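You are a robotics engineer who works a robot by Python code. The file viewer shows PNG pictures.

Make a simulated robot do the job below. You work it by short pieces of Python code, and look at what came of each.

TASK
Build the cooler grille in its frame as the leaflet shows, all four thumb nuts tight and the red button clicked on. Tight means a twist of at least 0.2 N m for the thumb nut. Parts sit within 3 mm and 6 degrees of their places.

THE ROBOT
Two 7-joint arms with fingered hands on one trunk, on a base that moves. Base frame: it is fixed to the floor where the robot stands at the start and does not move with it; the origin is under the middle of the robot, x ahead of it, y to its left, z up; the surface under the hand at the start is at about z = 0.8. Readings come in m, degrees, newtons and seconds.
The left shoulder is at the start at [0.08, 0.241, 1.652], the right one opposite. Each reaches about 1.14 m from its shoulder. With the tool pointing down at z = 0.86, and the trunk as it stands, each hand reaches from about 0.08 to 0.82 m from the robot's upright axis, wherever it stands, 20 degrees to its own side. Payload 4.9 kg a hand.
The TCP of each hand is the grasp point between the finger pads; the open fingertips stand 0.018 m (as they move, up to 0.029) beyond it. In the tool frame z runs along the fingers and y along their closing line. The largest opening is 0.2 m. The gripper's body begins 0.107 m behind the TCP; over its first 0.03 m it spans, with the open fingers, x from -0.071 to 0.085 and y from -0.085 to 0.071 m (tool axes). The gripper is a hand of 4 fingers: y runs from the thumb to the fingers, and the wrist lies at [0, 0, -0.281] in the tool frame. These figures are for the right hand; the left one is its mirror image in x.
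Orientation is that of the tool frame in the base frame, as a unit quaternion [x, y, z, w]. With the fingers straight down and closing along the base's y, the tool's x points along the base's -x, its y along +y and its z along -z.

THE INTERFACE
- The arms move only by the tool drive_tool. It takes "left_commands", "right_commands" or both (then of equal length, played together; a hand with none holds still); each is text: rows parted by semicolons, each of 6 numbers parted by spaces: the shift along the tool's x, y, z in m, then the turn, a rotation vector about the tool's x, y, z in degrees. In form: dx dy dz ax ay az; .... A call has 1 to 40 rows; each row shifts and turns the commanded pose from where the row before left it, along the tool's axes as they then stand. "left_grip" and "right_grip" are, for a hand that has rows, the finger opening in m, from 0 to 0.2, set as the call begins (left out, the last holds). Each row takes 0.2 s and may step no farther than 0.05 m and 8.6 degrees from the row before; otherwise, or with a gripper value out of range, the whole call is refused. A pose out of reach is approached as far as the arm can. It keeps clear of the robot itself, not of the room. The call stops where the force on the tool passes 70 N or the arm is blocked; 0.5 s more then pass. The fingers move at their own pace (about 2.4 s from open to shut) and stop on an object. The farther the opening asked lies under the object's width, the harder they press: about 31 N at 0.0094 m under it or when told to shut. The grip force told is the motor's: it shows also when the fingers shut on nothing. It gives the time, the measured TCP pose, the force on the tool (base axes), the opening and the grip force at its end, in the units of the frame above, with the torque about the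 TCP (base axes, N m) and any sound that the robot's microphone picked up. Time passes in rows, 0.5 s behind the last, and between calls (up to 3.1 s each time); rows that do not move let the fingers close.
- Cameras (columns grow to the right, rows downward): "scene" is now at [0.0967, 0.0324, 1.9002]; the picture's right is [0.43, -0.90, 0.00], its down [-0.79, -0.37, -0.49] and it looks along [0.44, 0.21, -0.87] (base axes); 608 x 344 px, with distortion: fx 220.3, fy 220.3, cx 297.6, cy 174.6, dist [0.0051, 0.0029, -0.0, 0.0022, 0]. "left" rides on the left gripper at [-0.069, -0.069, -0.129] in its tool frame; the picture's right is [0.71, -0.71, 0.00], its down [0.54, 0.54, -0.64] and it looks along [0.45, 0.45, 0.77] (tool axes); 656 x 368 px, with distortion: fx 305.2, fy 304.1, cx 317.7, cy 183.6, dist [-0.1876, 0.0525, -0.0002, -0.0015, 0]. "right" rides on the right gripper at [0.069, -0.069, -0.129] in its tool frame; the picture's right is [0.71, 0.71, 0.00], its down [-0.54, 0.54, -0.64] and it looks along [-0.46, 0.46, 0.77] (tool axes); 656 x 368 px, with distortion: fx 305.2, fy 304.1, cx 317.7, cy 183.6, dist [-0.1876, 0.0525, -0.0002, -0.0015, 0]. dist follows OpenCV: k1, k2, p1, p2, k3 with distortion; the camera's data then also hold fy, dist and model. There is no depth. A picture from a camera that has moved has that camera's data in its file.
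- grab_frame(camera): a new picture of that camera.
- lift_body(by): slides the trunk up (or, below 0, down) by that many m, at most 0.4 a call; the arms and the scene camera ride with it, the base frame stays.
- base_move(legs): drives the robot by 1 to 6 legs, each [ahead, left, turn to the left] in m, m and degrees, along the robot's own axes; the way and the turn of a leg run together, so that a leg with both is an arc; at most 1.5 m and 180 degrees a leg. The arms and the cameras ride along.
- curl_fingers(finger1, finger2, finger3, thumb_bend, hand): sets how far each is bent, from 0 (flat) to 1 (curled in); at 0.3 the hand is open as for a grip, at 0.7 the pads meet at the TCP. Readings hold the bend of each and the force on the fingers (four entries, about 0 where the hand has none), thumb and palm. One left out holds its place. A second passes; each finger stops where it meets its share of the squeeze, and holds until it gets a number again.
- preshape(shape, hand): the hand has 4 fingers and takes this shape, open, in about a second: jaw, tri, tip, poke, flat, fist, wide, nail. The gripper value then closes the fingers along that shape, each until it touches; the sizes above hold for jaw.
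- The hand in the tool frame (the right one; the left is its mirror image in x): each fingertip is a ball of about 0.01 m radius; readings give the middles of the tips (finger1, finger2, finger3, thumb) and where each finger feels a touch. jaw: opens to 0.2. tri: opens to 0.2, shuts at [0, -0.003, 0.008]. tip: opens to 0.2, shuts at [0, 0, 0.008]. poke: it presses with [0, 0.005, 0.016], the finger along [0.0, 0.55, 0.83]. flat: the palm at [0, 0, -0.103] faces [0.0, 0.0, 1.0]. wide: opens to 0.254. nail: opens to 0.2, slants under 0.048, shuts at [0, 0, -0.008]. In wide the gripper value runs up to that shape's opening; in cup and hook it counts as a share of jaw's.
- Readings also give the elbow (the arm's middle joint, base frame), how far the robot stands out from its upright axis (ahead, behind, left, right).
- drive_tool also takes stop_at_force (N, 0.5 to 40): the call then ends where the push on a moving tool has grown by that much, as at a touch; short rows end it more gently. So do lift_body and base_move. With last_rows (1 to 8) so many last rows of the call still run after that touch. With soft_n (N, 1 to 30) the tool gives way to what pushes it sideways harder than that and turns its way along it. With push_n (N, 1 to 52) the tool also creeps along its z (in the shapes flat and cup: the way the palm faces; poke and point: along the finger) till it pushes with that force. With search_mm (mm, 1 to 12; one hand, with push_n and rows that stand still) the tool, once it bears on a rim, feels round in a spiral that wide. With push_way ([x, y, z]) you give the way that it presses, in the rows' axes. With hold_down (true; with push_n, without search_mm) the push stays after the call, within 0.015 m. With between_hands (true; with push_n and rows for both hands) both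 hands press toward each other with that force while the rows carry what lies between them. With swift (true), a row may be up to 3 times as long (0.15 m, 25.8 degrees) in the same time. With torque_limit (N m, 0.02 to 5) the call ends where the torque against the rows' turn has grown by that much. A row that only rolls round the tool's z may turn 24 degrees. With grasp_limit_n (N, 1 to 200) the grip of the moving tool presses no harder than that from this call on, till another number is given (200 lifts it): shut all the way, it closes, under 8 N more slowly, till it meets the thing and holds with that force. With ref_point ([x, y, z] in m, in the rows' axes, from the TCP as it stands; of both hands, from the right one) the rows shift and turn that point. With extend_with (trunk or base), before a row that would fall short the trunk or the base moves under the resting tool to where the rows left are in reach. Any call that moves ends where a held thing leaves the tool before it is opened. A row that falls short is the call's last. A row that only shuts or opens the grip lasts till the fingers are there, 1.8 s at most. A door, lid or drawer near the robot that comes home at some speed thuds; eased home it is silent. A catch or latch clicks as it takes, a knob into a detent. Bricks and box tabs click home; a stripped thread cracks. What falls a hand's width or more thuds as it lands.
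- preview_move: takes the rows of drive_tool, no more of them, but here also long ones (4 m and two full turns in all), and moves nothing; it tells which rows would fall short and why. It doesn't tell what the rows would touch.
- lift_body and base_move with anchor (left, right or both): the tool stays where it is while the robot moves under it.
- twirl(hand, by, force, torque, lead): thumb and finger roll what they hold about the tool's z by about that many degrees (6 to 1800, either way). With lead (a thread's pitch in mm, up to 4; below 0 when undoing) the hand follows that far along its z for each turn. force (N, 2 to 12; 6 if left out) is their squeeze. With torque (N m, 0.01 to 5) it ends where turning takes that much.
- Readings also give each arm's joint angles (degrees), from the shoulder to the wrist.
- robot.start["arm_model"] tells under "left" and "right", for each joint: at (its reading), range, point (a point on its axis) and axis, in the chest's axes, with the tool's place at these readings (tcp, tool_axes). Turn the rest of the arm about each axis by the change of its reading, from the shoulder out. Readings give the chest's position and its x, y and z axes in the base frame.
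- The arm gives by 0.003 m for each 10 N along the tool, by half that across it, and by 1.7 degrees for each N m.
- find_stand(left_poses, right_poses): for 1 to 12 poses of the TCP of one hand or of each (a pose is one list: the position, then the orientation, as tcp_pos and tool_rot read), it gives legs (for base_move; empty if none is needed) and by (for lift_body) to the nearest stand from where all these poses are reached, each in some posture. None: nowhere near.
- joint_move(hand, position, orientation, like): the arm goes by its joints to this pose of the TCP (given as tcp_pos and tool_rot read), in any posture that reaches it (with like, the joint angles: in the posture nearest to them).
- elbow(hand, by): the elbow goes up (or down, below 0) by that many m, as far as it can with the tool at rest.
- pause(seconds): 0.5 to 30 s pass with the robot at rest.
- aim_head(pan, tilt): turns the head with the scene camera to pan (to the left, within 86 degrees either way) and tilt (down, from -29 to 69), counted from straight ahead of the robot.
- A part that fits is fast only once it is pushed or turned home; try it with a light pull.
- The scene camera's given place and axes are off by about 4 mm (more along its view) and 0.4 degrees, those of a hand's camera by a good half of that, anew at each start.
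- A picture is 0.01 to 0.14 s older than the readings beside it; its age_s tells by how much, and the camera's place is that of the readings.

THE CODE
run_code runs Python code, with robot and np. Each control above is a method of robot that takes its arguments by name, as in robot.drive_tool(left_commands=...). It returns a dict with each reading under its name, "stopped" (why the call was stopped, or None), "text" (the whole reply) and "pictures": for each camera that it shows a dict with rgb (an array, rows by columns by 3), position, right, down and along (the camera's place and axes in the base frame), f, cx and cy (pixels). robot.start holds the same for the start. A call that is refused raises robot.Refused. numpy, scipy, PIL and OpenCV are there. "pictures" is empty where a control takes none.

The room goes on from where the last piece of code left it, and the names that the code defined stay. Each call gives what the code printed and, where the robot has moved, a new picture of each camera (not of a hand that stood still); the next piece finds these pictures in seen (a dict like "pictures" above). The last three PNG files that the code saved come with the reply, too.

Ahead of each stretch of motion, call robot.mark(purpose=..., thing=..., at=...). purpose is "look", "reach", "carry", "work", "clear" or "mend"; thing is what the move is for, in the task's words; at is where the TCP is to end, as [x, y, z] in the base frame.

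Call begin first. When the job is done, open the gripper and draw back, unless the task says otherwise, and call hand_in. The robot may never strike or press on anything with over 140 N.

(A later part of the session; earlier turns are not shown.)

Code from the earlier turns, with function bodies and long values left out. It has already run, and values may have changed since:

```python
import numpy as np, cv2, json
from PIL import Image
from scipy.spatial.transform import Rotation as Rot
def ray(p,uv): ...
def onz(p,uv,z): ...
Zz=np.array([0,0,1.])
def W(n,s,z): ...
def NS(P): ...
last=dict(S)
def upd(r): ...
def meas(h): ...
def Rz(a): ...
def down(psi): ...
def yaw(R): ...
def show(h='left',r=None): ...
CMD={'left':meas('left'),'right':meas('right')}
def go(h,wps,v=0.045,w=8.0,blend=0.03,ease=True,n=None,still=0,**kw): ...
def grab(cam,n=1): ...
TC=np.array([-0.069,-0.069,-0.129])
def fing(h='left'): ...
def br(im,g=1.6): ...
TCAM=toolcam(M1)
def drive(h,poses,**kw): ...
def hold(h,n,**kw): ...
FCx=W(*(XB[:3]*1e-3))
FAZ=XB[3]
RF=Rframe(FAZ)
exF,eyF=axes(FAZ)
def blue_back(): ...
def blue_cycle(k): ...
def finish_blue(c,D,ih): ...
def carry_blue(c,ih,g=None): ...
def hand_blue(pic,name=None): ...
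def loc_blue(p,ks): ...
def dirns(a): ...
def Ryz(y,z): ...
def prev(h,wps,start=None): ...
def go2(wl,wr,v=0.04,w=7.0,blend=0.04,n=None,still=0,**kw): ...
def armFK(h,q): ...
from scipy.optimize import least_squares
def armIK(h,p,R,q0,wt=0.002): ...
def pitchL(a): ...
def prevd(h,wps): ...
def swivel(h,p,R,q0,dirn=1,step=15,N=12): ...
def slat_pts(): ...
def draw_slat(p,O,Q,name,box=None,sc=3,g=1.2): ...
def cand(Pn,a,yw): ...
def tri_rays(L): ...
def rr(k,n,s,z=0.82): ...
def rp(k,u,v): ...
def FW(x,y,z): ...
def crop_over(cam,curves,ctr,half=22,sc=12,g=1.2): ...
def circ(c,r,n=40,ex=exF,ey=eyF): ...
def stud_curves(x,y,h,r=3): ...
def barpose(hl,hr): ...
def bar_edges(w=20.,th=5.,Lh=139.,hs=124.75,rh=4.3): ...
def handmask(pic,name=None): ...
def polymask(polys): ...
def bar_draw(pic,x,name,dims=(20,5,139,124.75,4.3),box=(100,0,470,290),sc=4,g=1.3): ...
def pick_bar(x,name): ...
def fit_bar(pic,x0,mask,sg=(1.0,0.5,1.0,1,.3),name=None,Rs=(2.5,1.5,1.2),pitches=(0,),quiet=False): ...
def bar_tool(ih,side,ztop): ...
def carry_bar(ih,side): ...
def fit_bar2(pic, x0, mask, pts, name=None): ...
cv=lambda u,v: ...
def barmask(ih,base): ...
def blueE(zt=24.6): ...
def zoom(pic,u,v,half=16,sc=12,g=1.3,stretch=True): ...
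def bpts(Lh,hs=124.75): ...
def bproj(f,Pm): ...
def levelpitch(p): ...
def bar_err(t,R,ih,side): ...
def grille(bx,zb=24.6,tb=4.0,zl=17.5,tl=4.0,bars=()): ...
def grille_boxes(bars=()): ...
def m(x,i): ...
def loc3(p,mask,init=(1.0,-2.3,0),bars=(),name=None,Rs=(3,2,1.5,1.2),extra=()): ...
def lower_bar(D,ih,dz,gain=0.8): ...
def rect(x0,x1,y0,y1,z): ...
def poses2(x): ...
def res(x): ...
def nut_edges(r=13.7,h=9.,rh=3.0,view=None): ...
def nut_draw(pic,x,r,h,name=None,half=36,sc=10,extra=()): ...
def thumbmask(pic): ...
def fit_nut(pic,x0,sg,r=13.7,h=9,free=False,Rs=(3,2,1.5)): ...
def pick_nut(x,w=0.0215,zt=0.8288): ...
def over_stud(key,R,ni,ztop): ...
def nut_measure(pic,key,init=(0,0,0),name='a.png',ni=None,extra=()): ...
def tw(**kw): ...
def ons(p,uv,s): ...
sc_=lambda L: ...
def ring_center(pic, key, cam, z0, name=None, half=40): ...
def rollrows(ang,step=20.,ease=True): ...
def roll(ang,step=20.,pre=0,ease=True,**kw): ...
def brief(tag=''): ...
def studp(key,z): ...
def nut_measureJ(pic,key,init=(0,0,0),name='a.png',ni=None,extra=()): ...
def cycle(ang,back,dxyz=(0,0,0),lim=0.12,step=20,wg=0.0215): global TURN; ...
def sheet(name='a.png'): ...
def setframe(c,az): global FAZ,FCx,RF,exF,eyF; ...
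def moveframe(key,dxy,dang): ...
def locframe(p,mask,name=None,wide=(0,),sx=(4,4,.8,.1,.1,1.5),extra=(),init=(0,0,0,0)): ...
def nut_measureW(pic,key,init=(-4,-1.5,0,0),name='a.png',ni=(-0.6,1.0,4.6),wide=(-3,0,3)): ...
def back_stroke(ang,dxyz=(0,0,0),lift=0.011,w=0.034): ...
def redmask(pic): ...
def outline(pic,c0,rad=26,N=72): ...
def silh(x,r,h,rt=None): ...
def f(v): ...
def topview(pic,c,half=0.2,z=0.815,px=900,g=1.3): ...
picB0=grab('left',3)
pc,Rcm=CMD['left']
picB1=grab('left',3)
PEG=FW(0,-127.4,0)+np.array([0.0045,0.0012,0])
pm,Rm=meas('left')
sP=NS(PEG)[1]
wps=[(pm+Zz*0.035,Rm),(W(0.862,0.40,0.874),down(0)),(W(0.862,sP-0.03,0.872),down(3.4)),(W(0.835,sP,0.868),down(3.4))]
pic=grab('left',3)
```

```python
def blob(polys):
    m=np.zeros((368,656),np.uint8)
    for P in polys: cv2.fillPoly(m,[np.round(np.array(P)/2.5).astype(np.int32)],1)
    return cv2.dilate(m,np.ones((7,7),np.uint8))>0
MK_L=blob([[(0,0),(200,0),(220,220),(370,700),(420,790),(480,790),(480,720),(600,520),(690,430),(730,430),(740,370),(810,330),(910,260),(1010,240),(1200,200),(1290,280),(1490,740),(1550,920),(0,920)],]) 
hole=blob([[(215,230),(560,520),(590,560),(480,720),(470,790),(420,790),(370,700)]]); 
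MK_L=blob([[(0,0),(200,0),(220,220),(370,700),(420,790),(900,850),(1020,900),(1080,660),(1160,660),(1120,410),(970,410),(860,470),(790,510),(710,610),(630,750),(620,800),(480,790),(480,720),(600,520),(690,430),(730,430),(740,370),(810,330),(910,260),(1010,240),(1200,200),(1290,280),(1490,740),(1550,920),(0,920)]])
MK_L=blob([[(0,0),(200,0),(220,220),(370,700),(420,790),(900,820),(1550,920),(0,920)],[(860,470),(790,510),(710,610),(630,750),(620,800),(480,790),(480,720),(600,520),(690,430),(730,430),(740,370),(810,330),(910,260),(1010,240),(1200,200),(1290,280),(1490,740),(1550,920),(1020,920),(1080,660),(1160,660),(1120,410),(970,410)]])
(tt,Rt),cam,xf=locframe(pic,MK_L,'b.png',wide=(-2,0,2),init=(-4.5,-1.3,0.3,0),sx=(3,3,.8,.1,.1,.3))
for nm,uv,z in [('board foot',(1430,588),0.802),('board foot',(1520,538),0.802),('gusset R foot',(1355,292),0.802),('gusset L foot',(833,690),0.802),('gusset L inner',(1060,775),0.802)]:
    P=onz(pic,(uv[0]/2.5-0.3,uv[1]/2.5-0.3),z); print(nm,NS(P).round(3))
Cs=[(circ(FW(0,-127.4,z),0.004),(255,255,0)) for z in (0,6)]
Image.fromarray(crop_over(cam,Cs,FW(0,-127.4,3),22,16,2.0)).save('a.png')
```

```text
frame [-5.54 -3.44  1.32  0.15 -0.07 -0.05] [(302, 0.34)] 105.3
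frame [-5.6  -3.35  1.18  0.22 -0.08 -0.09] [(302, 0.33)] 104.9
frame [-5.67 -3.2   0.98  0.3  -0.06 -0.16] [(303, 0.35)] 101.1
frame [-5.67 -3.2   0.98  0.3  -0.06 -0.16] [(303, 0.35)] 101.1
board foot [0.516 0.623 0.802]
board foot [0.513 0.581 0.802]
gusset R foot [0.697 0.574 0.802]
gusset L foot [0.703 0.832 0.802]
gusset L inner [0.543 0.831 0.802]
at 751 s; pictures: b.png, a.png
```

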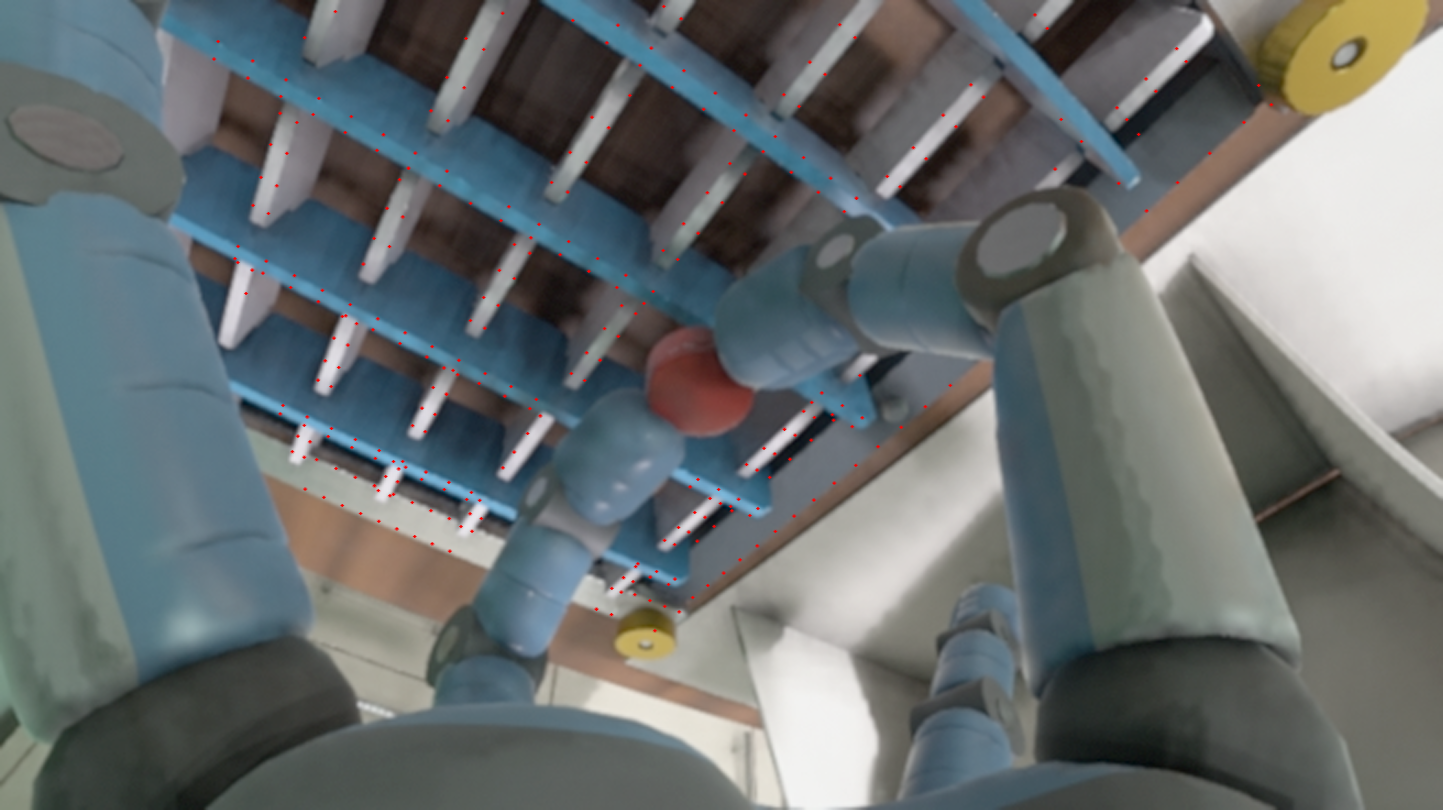

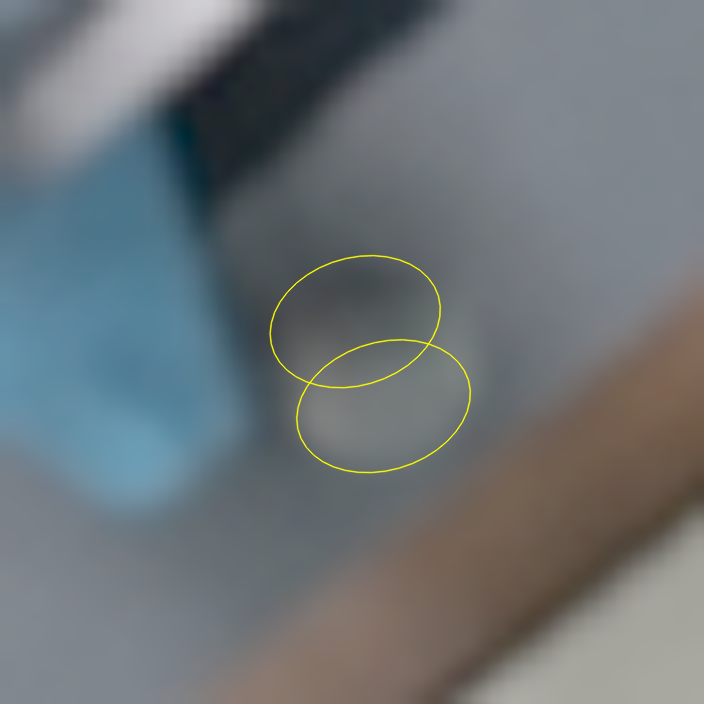

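```python
r=upd(robot.curl_fingers(finger1=0,finger3=0,hand='left')); fing()
r=upd(robot.elbow(hand='left',by=0.10)); show(); fing(); print(r['stopped'])
```

```text
w 0.1246 g 4.0 bend [0.11, 0.72, 0.1, 0.61] ff [0.0, 3.6, 0.0, 0.0, 3.6, 0.1] tips [[-0.1381, 0.0007, -0.0078], [-0.0003, 0.0204, -0.009], [0.1368, 0.0004, -0.0051], [-0.0004, -0.0203, -0.0083]] {'left_touch': [None, [-0.0009, 0.0124, -0.0068], None, [-0.0001, -0.0118, -0.007]]}
left t 756.2 stop None p [0.6705 0.8388 0.8673] ns [0.8362 0.6738 0.8673] yaw 3.1 z [ 0.006  0.    -1.   ] F [0.8, 0.0, 0.0] T [0.04, 0.03, -0.01] w 0.1249 g 3.5 j [-2.3, 40.0, 110.6, 92.8, -37.3, -79.1, 20.4] elb [0.612 0.346 1.256]
w 0.1249 g 3.5 bend [0.1, 0.72, 0.11, 0.61] ff [0.0, 3.5, 0.0, 0.0, 3.6, 0.0] tips [[-0.1385, 0.0001, -0.0086], [-0.0003, 0.0204, -0.009], [0.135, 0.0, -0.0042], [0.0002, -0.0191, -0.0082]] {'left_touch': [None, [0.0006, 0.0116, -0.0078], None, [-0.0002, -0.0122, -0.0069]]}
None
at 756 s; pictures: scene
```

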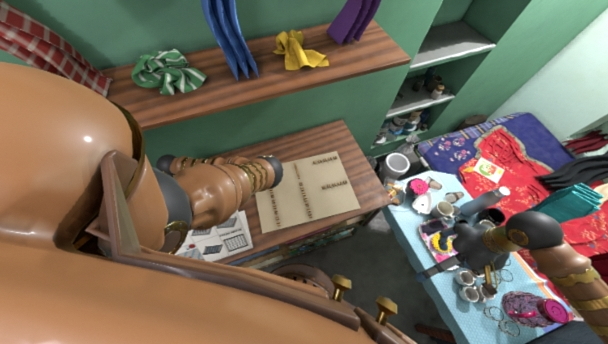

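```python
zb=1.2
pts=outline(picB1,(318,173),rad=30)
def f2(v):
    H=silh([v[0],v[1],zb-9.3],12.3,9.3); return np.array([cv2.pointPolygonTest(H,(float(a),float(b)),True) for a,b in pts])
s=least_squares(f2,[0.3,1.0],diff_step=0.1,x_scale=1,loss='soft_l1',f_scale=0.3); print(len(pts),s.x,np.median(np.abs(s.fun)))
BI=np.r_[s.x,zb]
RB=down(-22)@Rot.from_rotvec([0,-3.5,0],degrees=True).as_matrix(); print('f1 dir',RB@[-1,0,0])
off=np.array([0.0042,0.0028,0])   # readings minus camera-fitted place, as just measured
print(meas('left')[0]-tt)
def btn_tcp(h): 
    P=FW(0,-127.4,0)+off; P[2]=0.8233+h*1e-3; return P-RB@BI*1e-3
pm,Rm=meas('left'); CMD['left']=(pm,Rm)
wps=[(btn_tcp(42),RB),(btn_tcp(24),RB)]
print(prevd('left',wps))
r=go('left',wps,blend=0.008,v=0.022,w=6); show(); fing()
pic=grab('left',3); Image.fromarray(br(pic['rgb'],1.4)).resize((1640,920),Image.BICUBIC).save('a.png')
```

```text
40 [0.96400066 0.29893267] 0.22841644781849152
f1 dir [ 0.92545447 -0.37390788  0.06104854]
[ 0.00689786  0.00059931 -0.00088327]
(6, 'every row is in reach')
left t 757.9 stop None p [0.5926 0.8232 0.8484] ns [0.7567 0.6754 0.8484] yaw -21.9 z [ 0.054 -0.029 -0.998] F [-0.4, 0.7, -0.6] T [-0.03, 0.02, 0.0] w 0.1249 g 3.7 j [-16.3, 32.9, 122.8, 100.4, -23.9, -82.8, -6.6] elb [0.537 0.34  1.222]
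w 0.1249 g 3.7 bend [0.1, 0.72, 0.11, 0.61] ff [0.0, 3.4, 0.0, 0.1, 3.6, 0.1] tips [[-0.1385, 0.0001, -0.0086], [-0.0003, 0.0204, -0.009], [0.135, 0.0, -0.0042], [0.0002, -0.0191, -0.0082]] {'left_touch': [None, [0.001, 0.0117, -0.0068], None, [0.0007, -0.0112, -0.007]]}
at 758 s; pictures: scene, left, a.png
```

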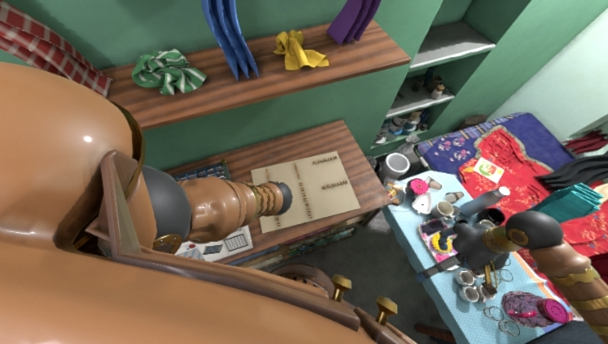

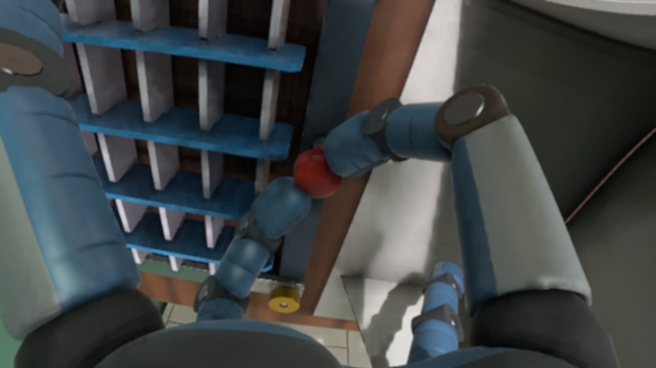

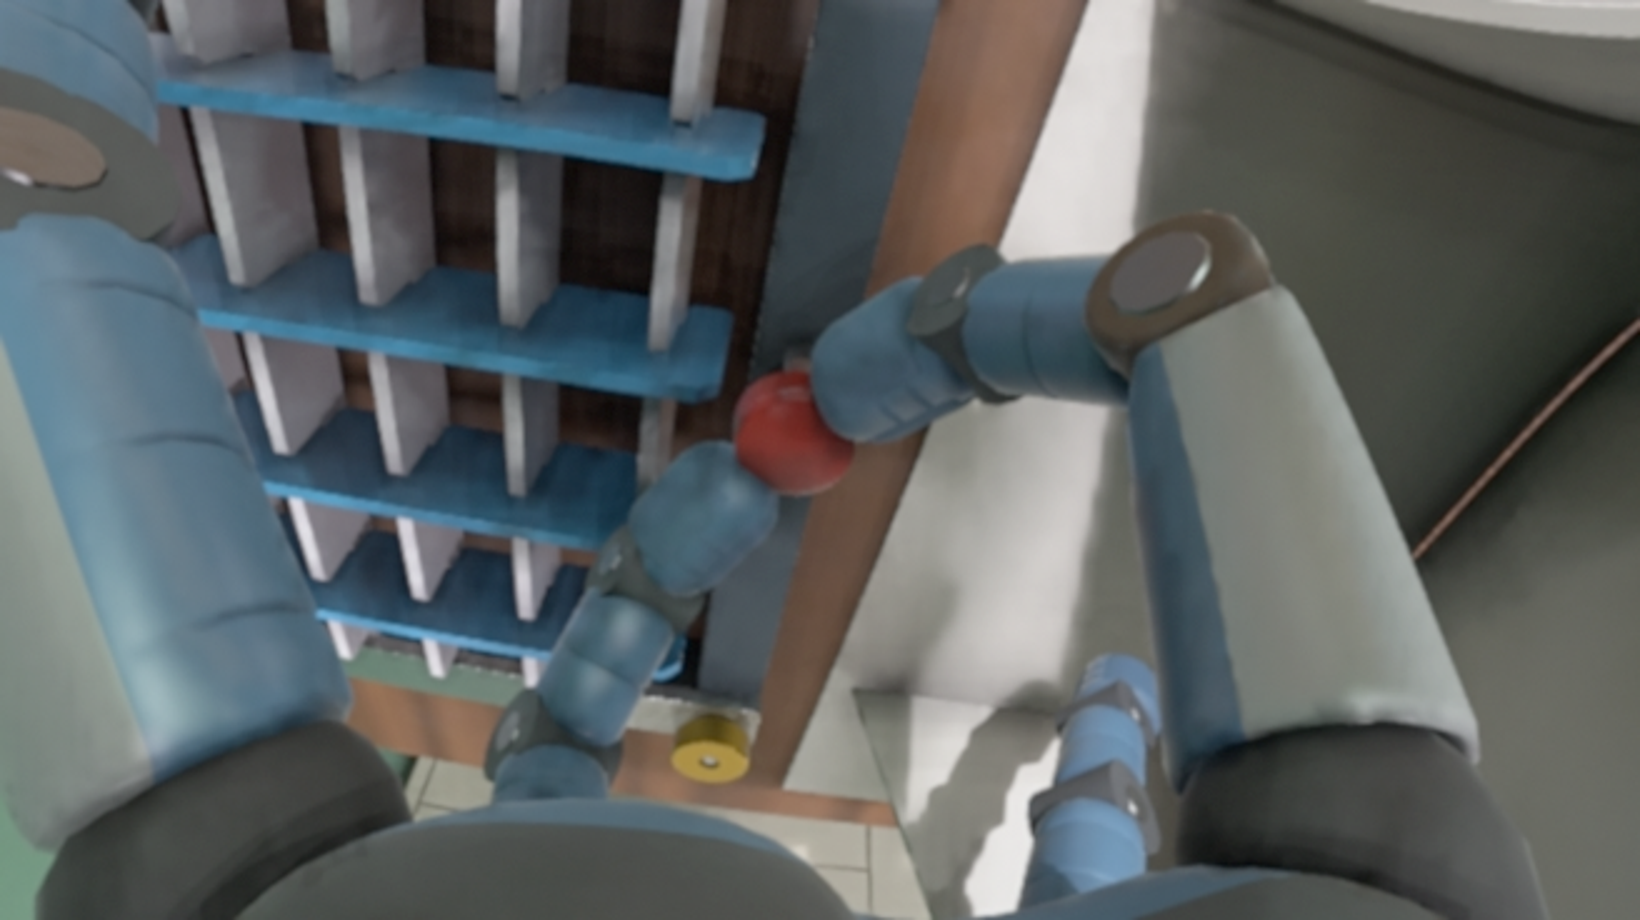

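```python
def btn_measure(pic,init=(-5,-2,0.5,0),wide=(-2,0,2),name='a.png',bi=None):
    global pts
    (t,R),cam,xf=locframe(pic,MK_L,'b.png',wide=wide,init=init,sx=(3,3,.8,.1,.1,.3))
    pts=outline(pic,(318,173),rad=30)
    s=least_squares(f2,BI[:2],diff_step=0.1,x_scale=1,loss='soft_l1',f_scale=0.3); print('button in hand',len(pts),s.x.round(2),np.median(np.abs(s.fun)).round(2))
    b=np.r_[s.x,1.2] if bi is None else bi
    c=t+R@b*1e-3; e=(c-FCx)@RF*1e3-np.array([0,-127.4,0]); print('button bottom - peg foot',e.round(2),'tilt',np.degrees(R[:2,2]).round(2))
    for nm,k in (('f1',0),('f2',1),('f3',2),('th',3)): print(nm,((t+R@np.array(last['left_fingertips'][k])-FCx)@RF*1e3).round(1))
    Cs=[(circ(FW(0,-127.4,z),0.004),(255,255,0)) for z in (0,6)]+[(circ(c,0.012,60,R[:,0],R[:,1]),(0,255,255)),(circ(c-R[:,2]*0.0093,0.012,60,R[:,0],R[:,1]),(0,255,0))]
    Image.fromarray(crop_over(cam,Cs,c-Zz*0.005,44,11,1.9)).save(name)
    return e,t,R,cam,xf
e,tt,Rt,cam,xf=btn_measure(pic)
```

```text
frame [-5.9  -2.1   1.04 -0.01  0.03 -0.01] [(190, 0.24)] 77.1
frame [-5.9  -2.1   1.04 -0.01  0.03 -0.01] [(190, 0.24)] 77.1
frame [-5.9  -2.1   1.04 -0.01  0.03 -0.01] [(190, 0.24)] 77.0
frame [-5.9  -2.1   1.04 -0.01  0.03 -0.01] [(190, 0.24)] 77.0
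button in hand 37 [-0.28 -0.19] 0.94
button bottom - peg foot [ 1.98  0.12 23.27] tilt [ 2.73 -1.63]
f1 [-75.7 -13.8  40.6]
f2 [  19.3 -116.    33.3]
f3 [  79.  -238.6   21.3]
th [ -13.  -138.8   32.8]
at 758 s; pictures: b.png, a.png
```

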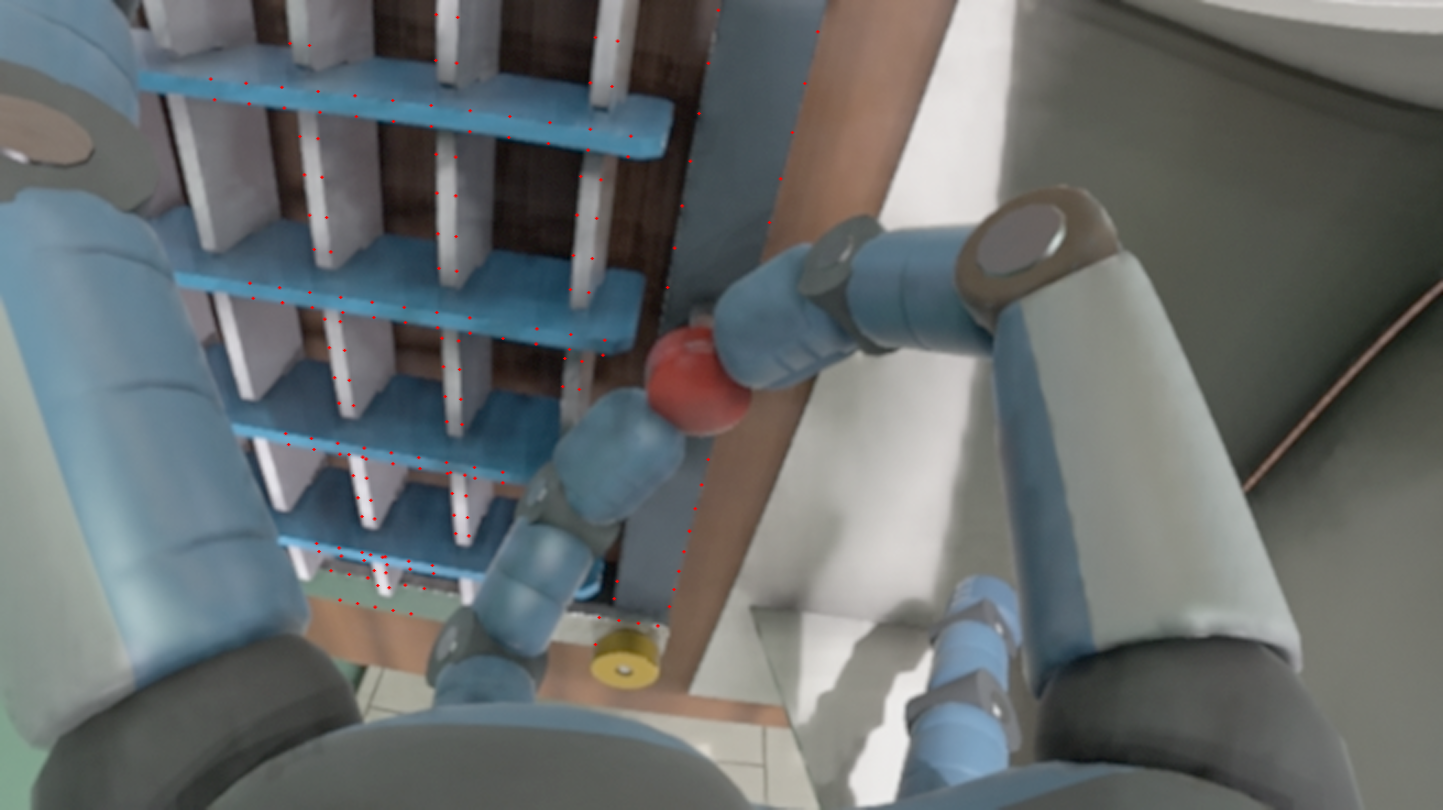

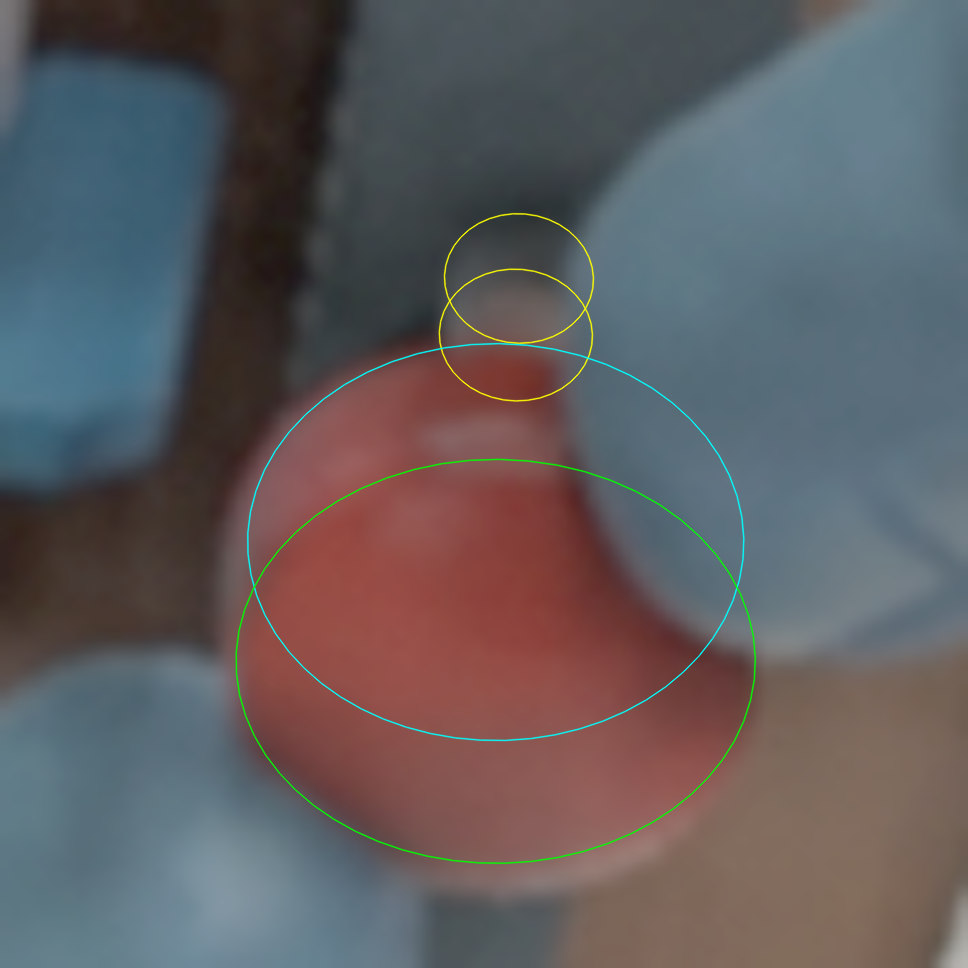

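```python
pc,Rcm=CMD['left']; dv=(-2.1*exF+0.25*eyF)*1e-3; Rn=Rz(-1.2)@Rcm
robot.mark(purpose='carry',thing='red button',at=(meas('left')[0]+dv-Zz*0.021).round(4).tolist())
r=go('left',[(pc+dv-Zz*0.008,Rn),(pc+dv-Zz*0.013,Rn)],v=0.004,blend=0.003,ease=False,stop_at_force=2.5); show()
if not r['stopped']:
    r=go('left',[(pc+dv-Zz*0.024,Rn)],v=0.001,ease=False,stop_at_force=2.0); show()
fing()
pic=grab('left',3)
e,tt,Rt,cam,xf=btn_measure(pic,init=(-5.9,-2.1,1,0),wide=(0,),bi=np.array([0.0,0.0,0.4]))
```

```text
left t 759.1 stop None p [0.5936 0.8203 0.8373] ns [0.7571 0.6724 0.8373] yaw -23.0 z [ 0.052 -0.023 -0.998] F [0.2, -1.2, 0.8] T [0.08, -0.04, -0.05] w 0.125 g 4.9 j [-16.6, 32.4, 123.1, 98.5, -23.7, -81.1, -6.8] elb [0.533 0.344 1.223]
left t 760.4 stop stopped in row 4 (left hand): the force on the tool changed by as much as was asked; the commanded pose now lies on the row's line, as far along as the tool got p [0.595  0.8203 0.8347] ns [0.7584 0.6721 0.8347] yaw -23.0 z [ 0.053 -0.021 -0.998] F [0.4, -0.1, 0.3] T [0.04, -0.04, -0.01] w 0.1261 g 4.1 j [-16.8, 32.4, 123.3, 98.4, -23.6, -80.9, -6.8] elb [0.532 0.345 1.222]
w 0.1261 g 4.1 bend [0.02, 0.72, 0.11, 0.61] ff [0.1, 5.0, 0.0, 0.0, 3.6, 0.0] tips [[-0.1406, 0.0004, -0.0103], [-0.0003, 0.0204, -0.009], [0.1369, -0.0002, -0.0045], [0.0002, -0.0191, -0.0082]] {'left_touch': [None, [0.0005, 0.0118, -0.0073], None, [0.0, -0.0117, -0.0065]]}
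frame [-6.28 -2.3   0.58  0.02 -0.04  0.02] [(163, 0.23)] 68.0
frame [-6.28 -2.32  0.58  0.02 -0.04  0.04] [(163, 0.23)] 67.7
frame [-6.28 -2.29  0.58  0.01 -0.03  0.01] [(164, 0.23)] 67.5
button in hand 36 [-0.45 -0.87] 0.55
button bottom - peg foot [-1.5   0.31  9.62] tilt [ 2.8  -1.42]
f1 [-82.4 -13.1  28. ]
f2 [  15.3 -115.4   18.9]
f3 [  77.9 -238.7    7. ]
th [ -16.6 -138.7   18.3]
at 760 s; pictures: scene, left, b.png, a.png
```

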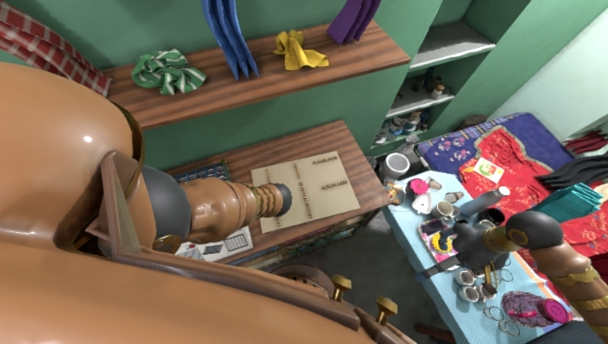

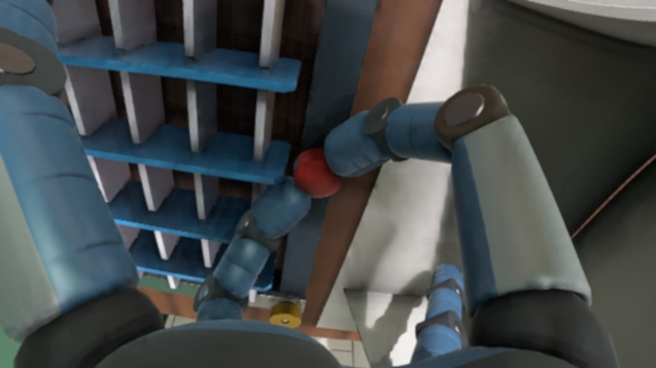

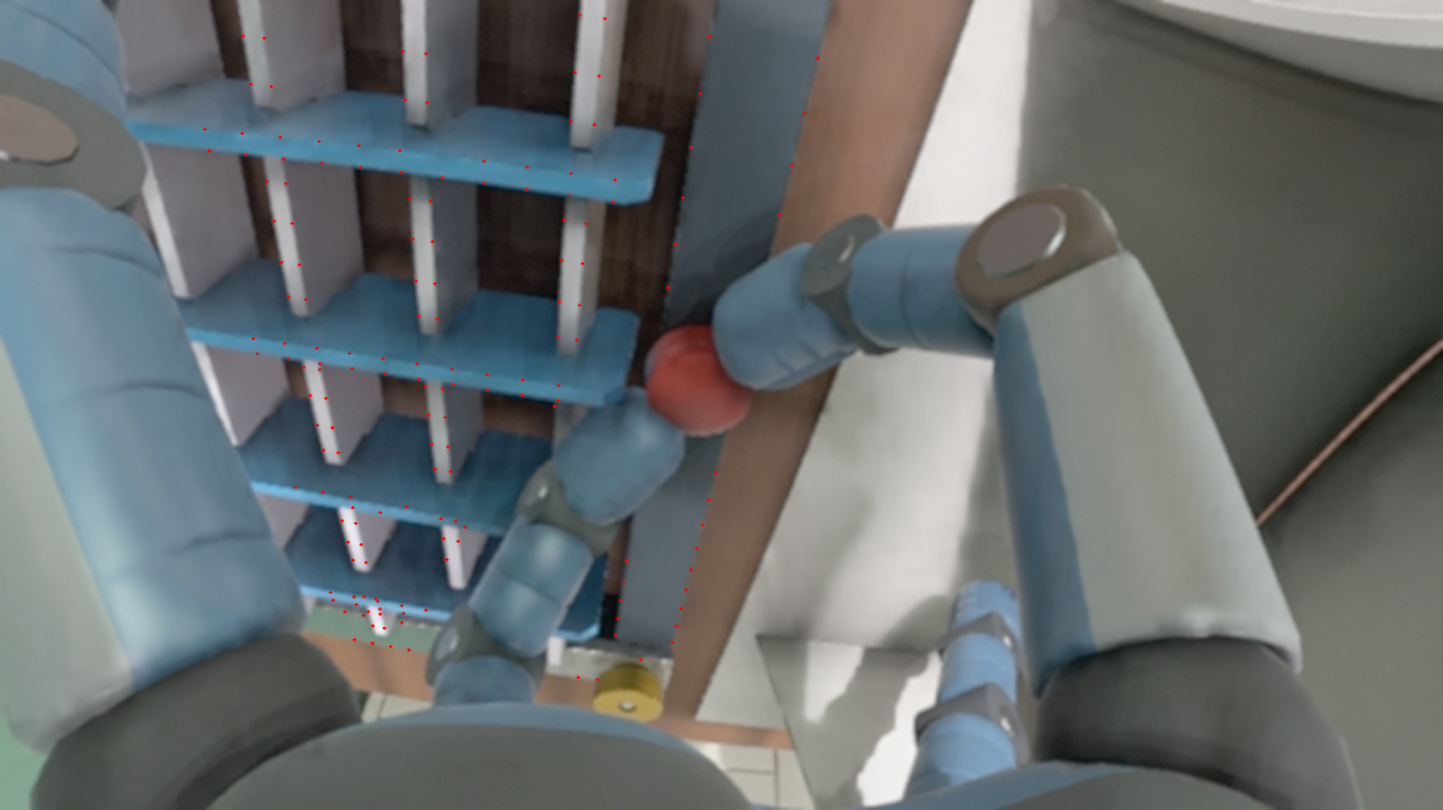

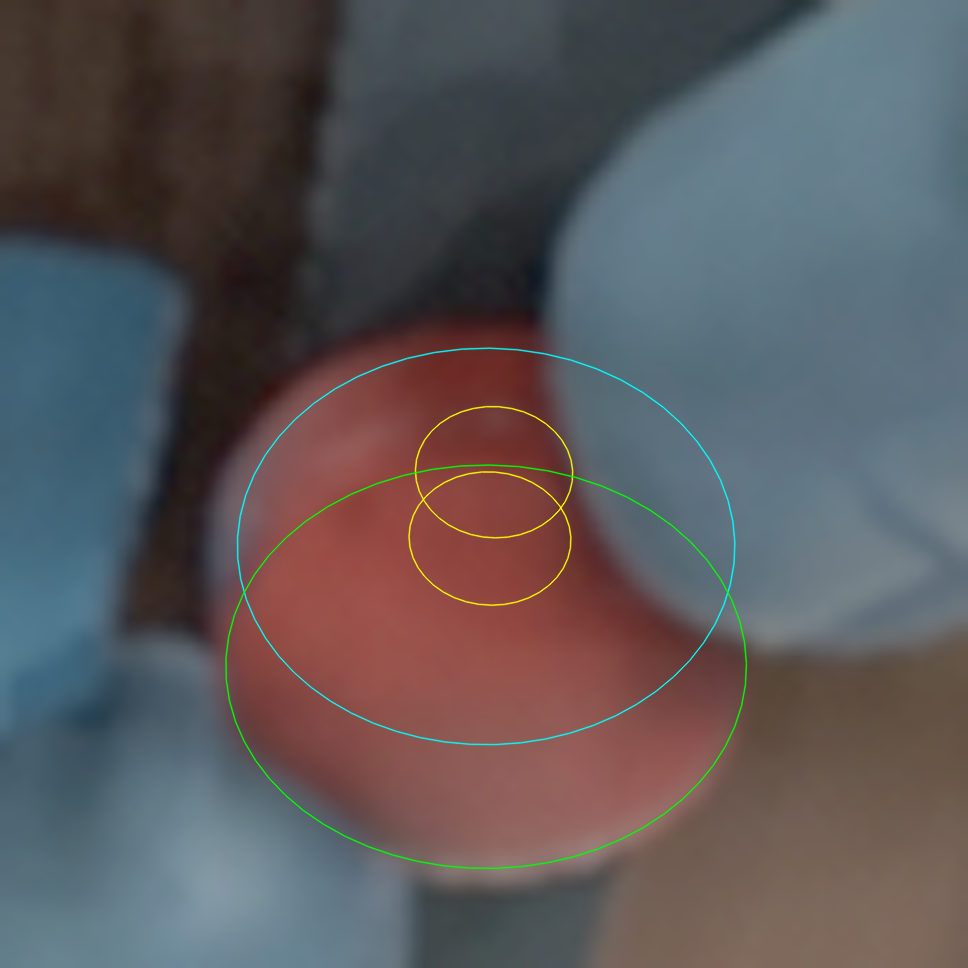

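```python
T=dict(TCAM); T['rgb']=picB1['rgb']
def onplane(uv,ax,val):
    v=np.asarray(ray(T,uv)).ravel(); o=np.array(T['position']); return (o+v*(val-o[ax])/v[ax])*1e3
for nm,uv in [('th distal hinge',(380,114)),('th knuckle',(466,106)),('f2 distal hinge',(243,224)),('f2 knuckle',(205,293))]:
    print(nm,[onplane(uv,0,x_).round(1) for x_ in (-0.009,-0.011,-0.013)])
print('f1 knuckle',[onplane((30,63),1,y_).round(1) for y_ in (-0.011,-0.013,-0.015)])
Cs=[]
for tip in (last['left_fingertips'][1],last['left_fingertips'][3]):
    c=np.array(tip); d=c-TC; d/=np.linalg.norm(d); u=np.cross(d,[0,0,1]); u/=np.linalg.norm(u); Cs.append((circ(c,0.010,60,u,np.cross(d,u)),(255,255,0)))
Image.fromarray(crop_over(T,Cs,np.array([0,0,-0.012]),170,3,1.3)).save('a.png')
Image.fromarray(np.array(zoom(pic,255,222,60,8))).save('b.png')
```

```text
th distal hinge [array([ -9. , -46.2, -13.2]), array([-11. , -46.9, -17.1]), array([-13. , -47.7, -21. ])]
th knuckle [array([ -9. , -74.2, -45.1]), array([-11. , -74. , -47.9]), array([-13. , -73.9, -50.7])]
f2 distal hinge [array([ -9. ,  50.9, -13. ]), array([-11. ,  46.9, -16.9]), array([-13. ,  42.9, -20.7])]
f2 knuckle [array([ -9. ,  76.6, -47.4]), array([-11. ,  71.7, -50.1]), array([-13. ,  66.8, -52.9])]
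f1 knuckle [array([-103.7,  -11. ,  -66.3]), array([-102.5,  -13. ,  -68.5]), array([-101.3,  -15. ,  -70.6])]
at 760 s; pictures: a.png, b.png
```

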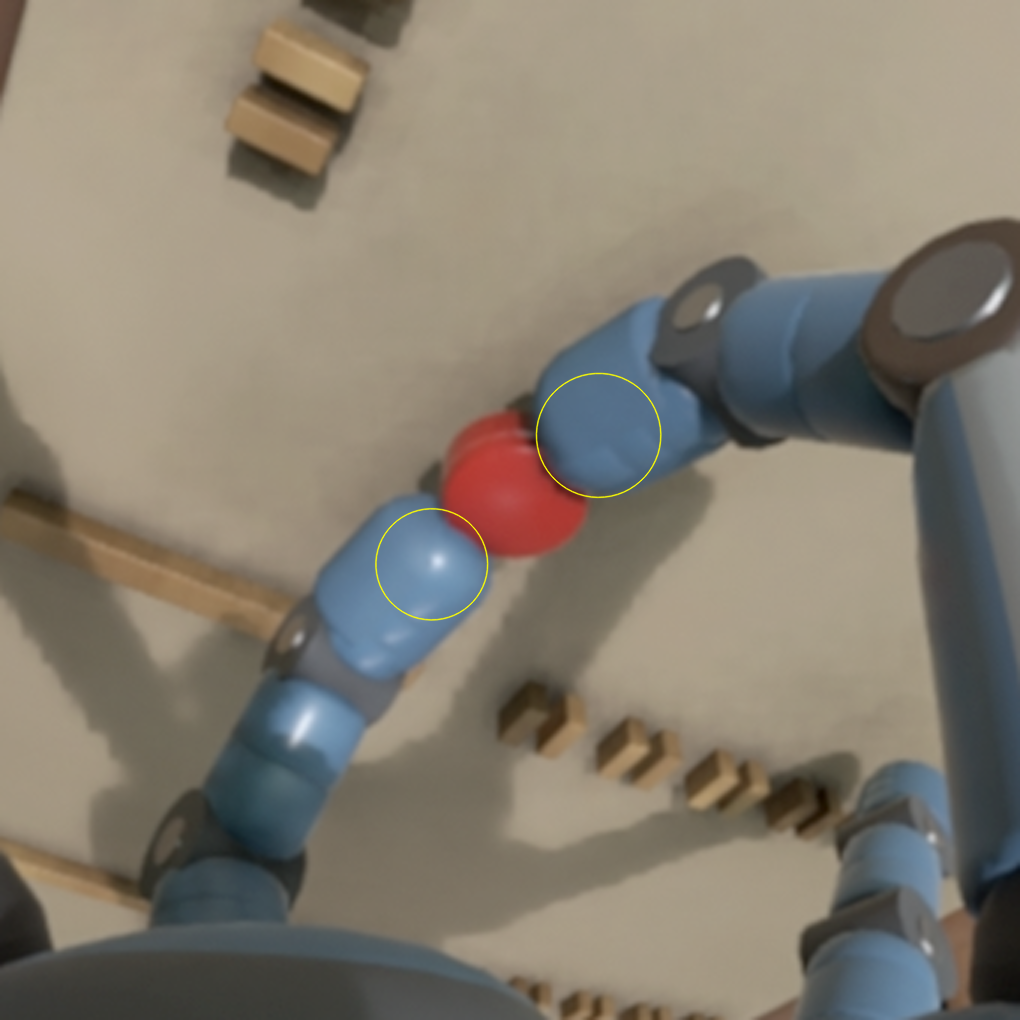

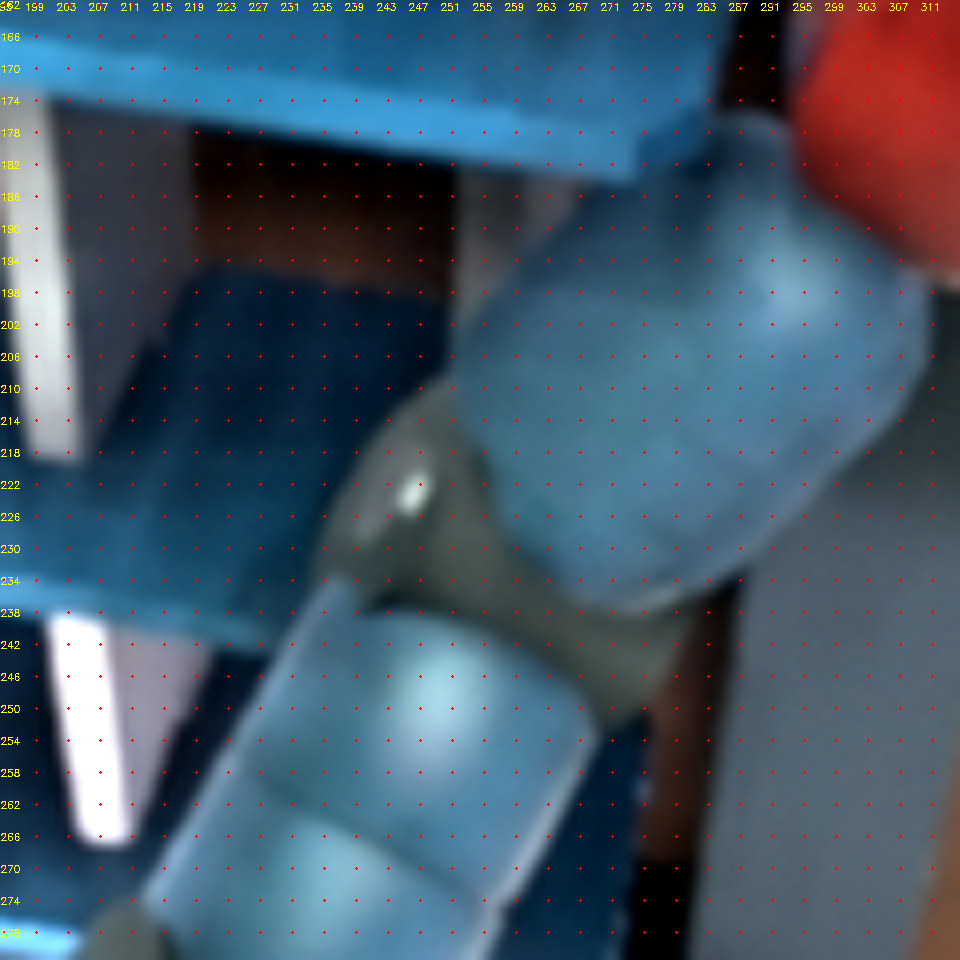

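```python
robot.mark(purpose='mend',thing='red button',at=(meas('left')[0]-Zz*0.007).round(4).tolist())
pc,Rcm=CMD['left']; Rm=meas('left')[1]
RB2=down(FAZ-6.7)@Rot.from_rotvec([0,-4.5,0],degrees=True).as_matrix(); Rn=RB2@Rt.T@Rcm
dv=(1.2*exF-0.2*eyF)*1e-3
r=go('left',[(pc+Zz*0.015,Rcm),(pc+dv+Zz*0.016,Rn),(pc+dv+Zz*0.006,Rn)],v=0.008,w=7,blend=0.003); show(); fing()
pic=grab('left',3)
e,tt,Rt,cam,xf=btn_measure(pic,init=(-6,-2.2,0.8,0),wide=(-1.5,0,1.5),bi=np.array([0.0,0.0,0.4])); print(yaw(Rt)-FAZ)
```

```text
left t 762.7 stop None p [0.5927 0.8219 0.8407] ns [0.7565 0.6741 0.8407] yaw 5.6 z [ 0.075  0.018 -0.997] F [0.4, 0.7, 0.0] T [-0.01, 0.0, 0.0] w 0.1267 g 3.2 j [-10.5, 40.3, 126.6, 100.5, -27.9, -74.7, 12.4] elb [0.577 0.317 1.254]
w 0.1267 g 3.2 bend [0.0, 0.72, 0.03, 0.61] ff [0.0, 2.9, 0.0, 0.0, 3.1, 0.0] tips [[-0.1406, 0.0004, -0.0103], [-0.0002, 0.0196, -0.0081], [0.1388, 0.0002, -0.0077], [0.0002, -0.0191, -0.0082]] {'left_touch': [None, [0.0005, 0.0127, -0.0065], None, [0.0, -0.0107, -0.0068]]}
frame [-5.7  -3.28  1.36  0.28 -0.11 -0.01] [(172, 0.25)] 67.5
frame [-5.69 -3.28  1.36  0.28 -0.11 -0.01] [(172, 0.25)] 67.5
frame [-5.69 -3.29  1.38  0.28 -0.1   0.  ] [(172, 0.25)] 67.5
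frame [-5.69 -3.29  1.38  0.28 -0.1   0.  ] [(172, 0.25)] 67.5
button in hand 42 [0.53 0.1 ] 1.1
button bottom - peg foot [ 0.54 -0.38 14.97] tilt [4.29 1.  ]
f1 [-16.   10.6  36.4]
f2 [  20.  -125.9   23.6]
f3 [  17.5 -265.8   12.5]
th [ -18.4 -130.9   23.3]
-6.906927304152776
at 763 s; pictures: scene, left, b.png, a.png
```

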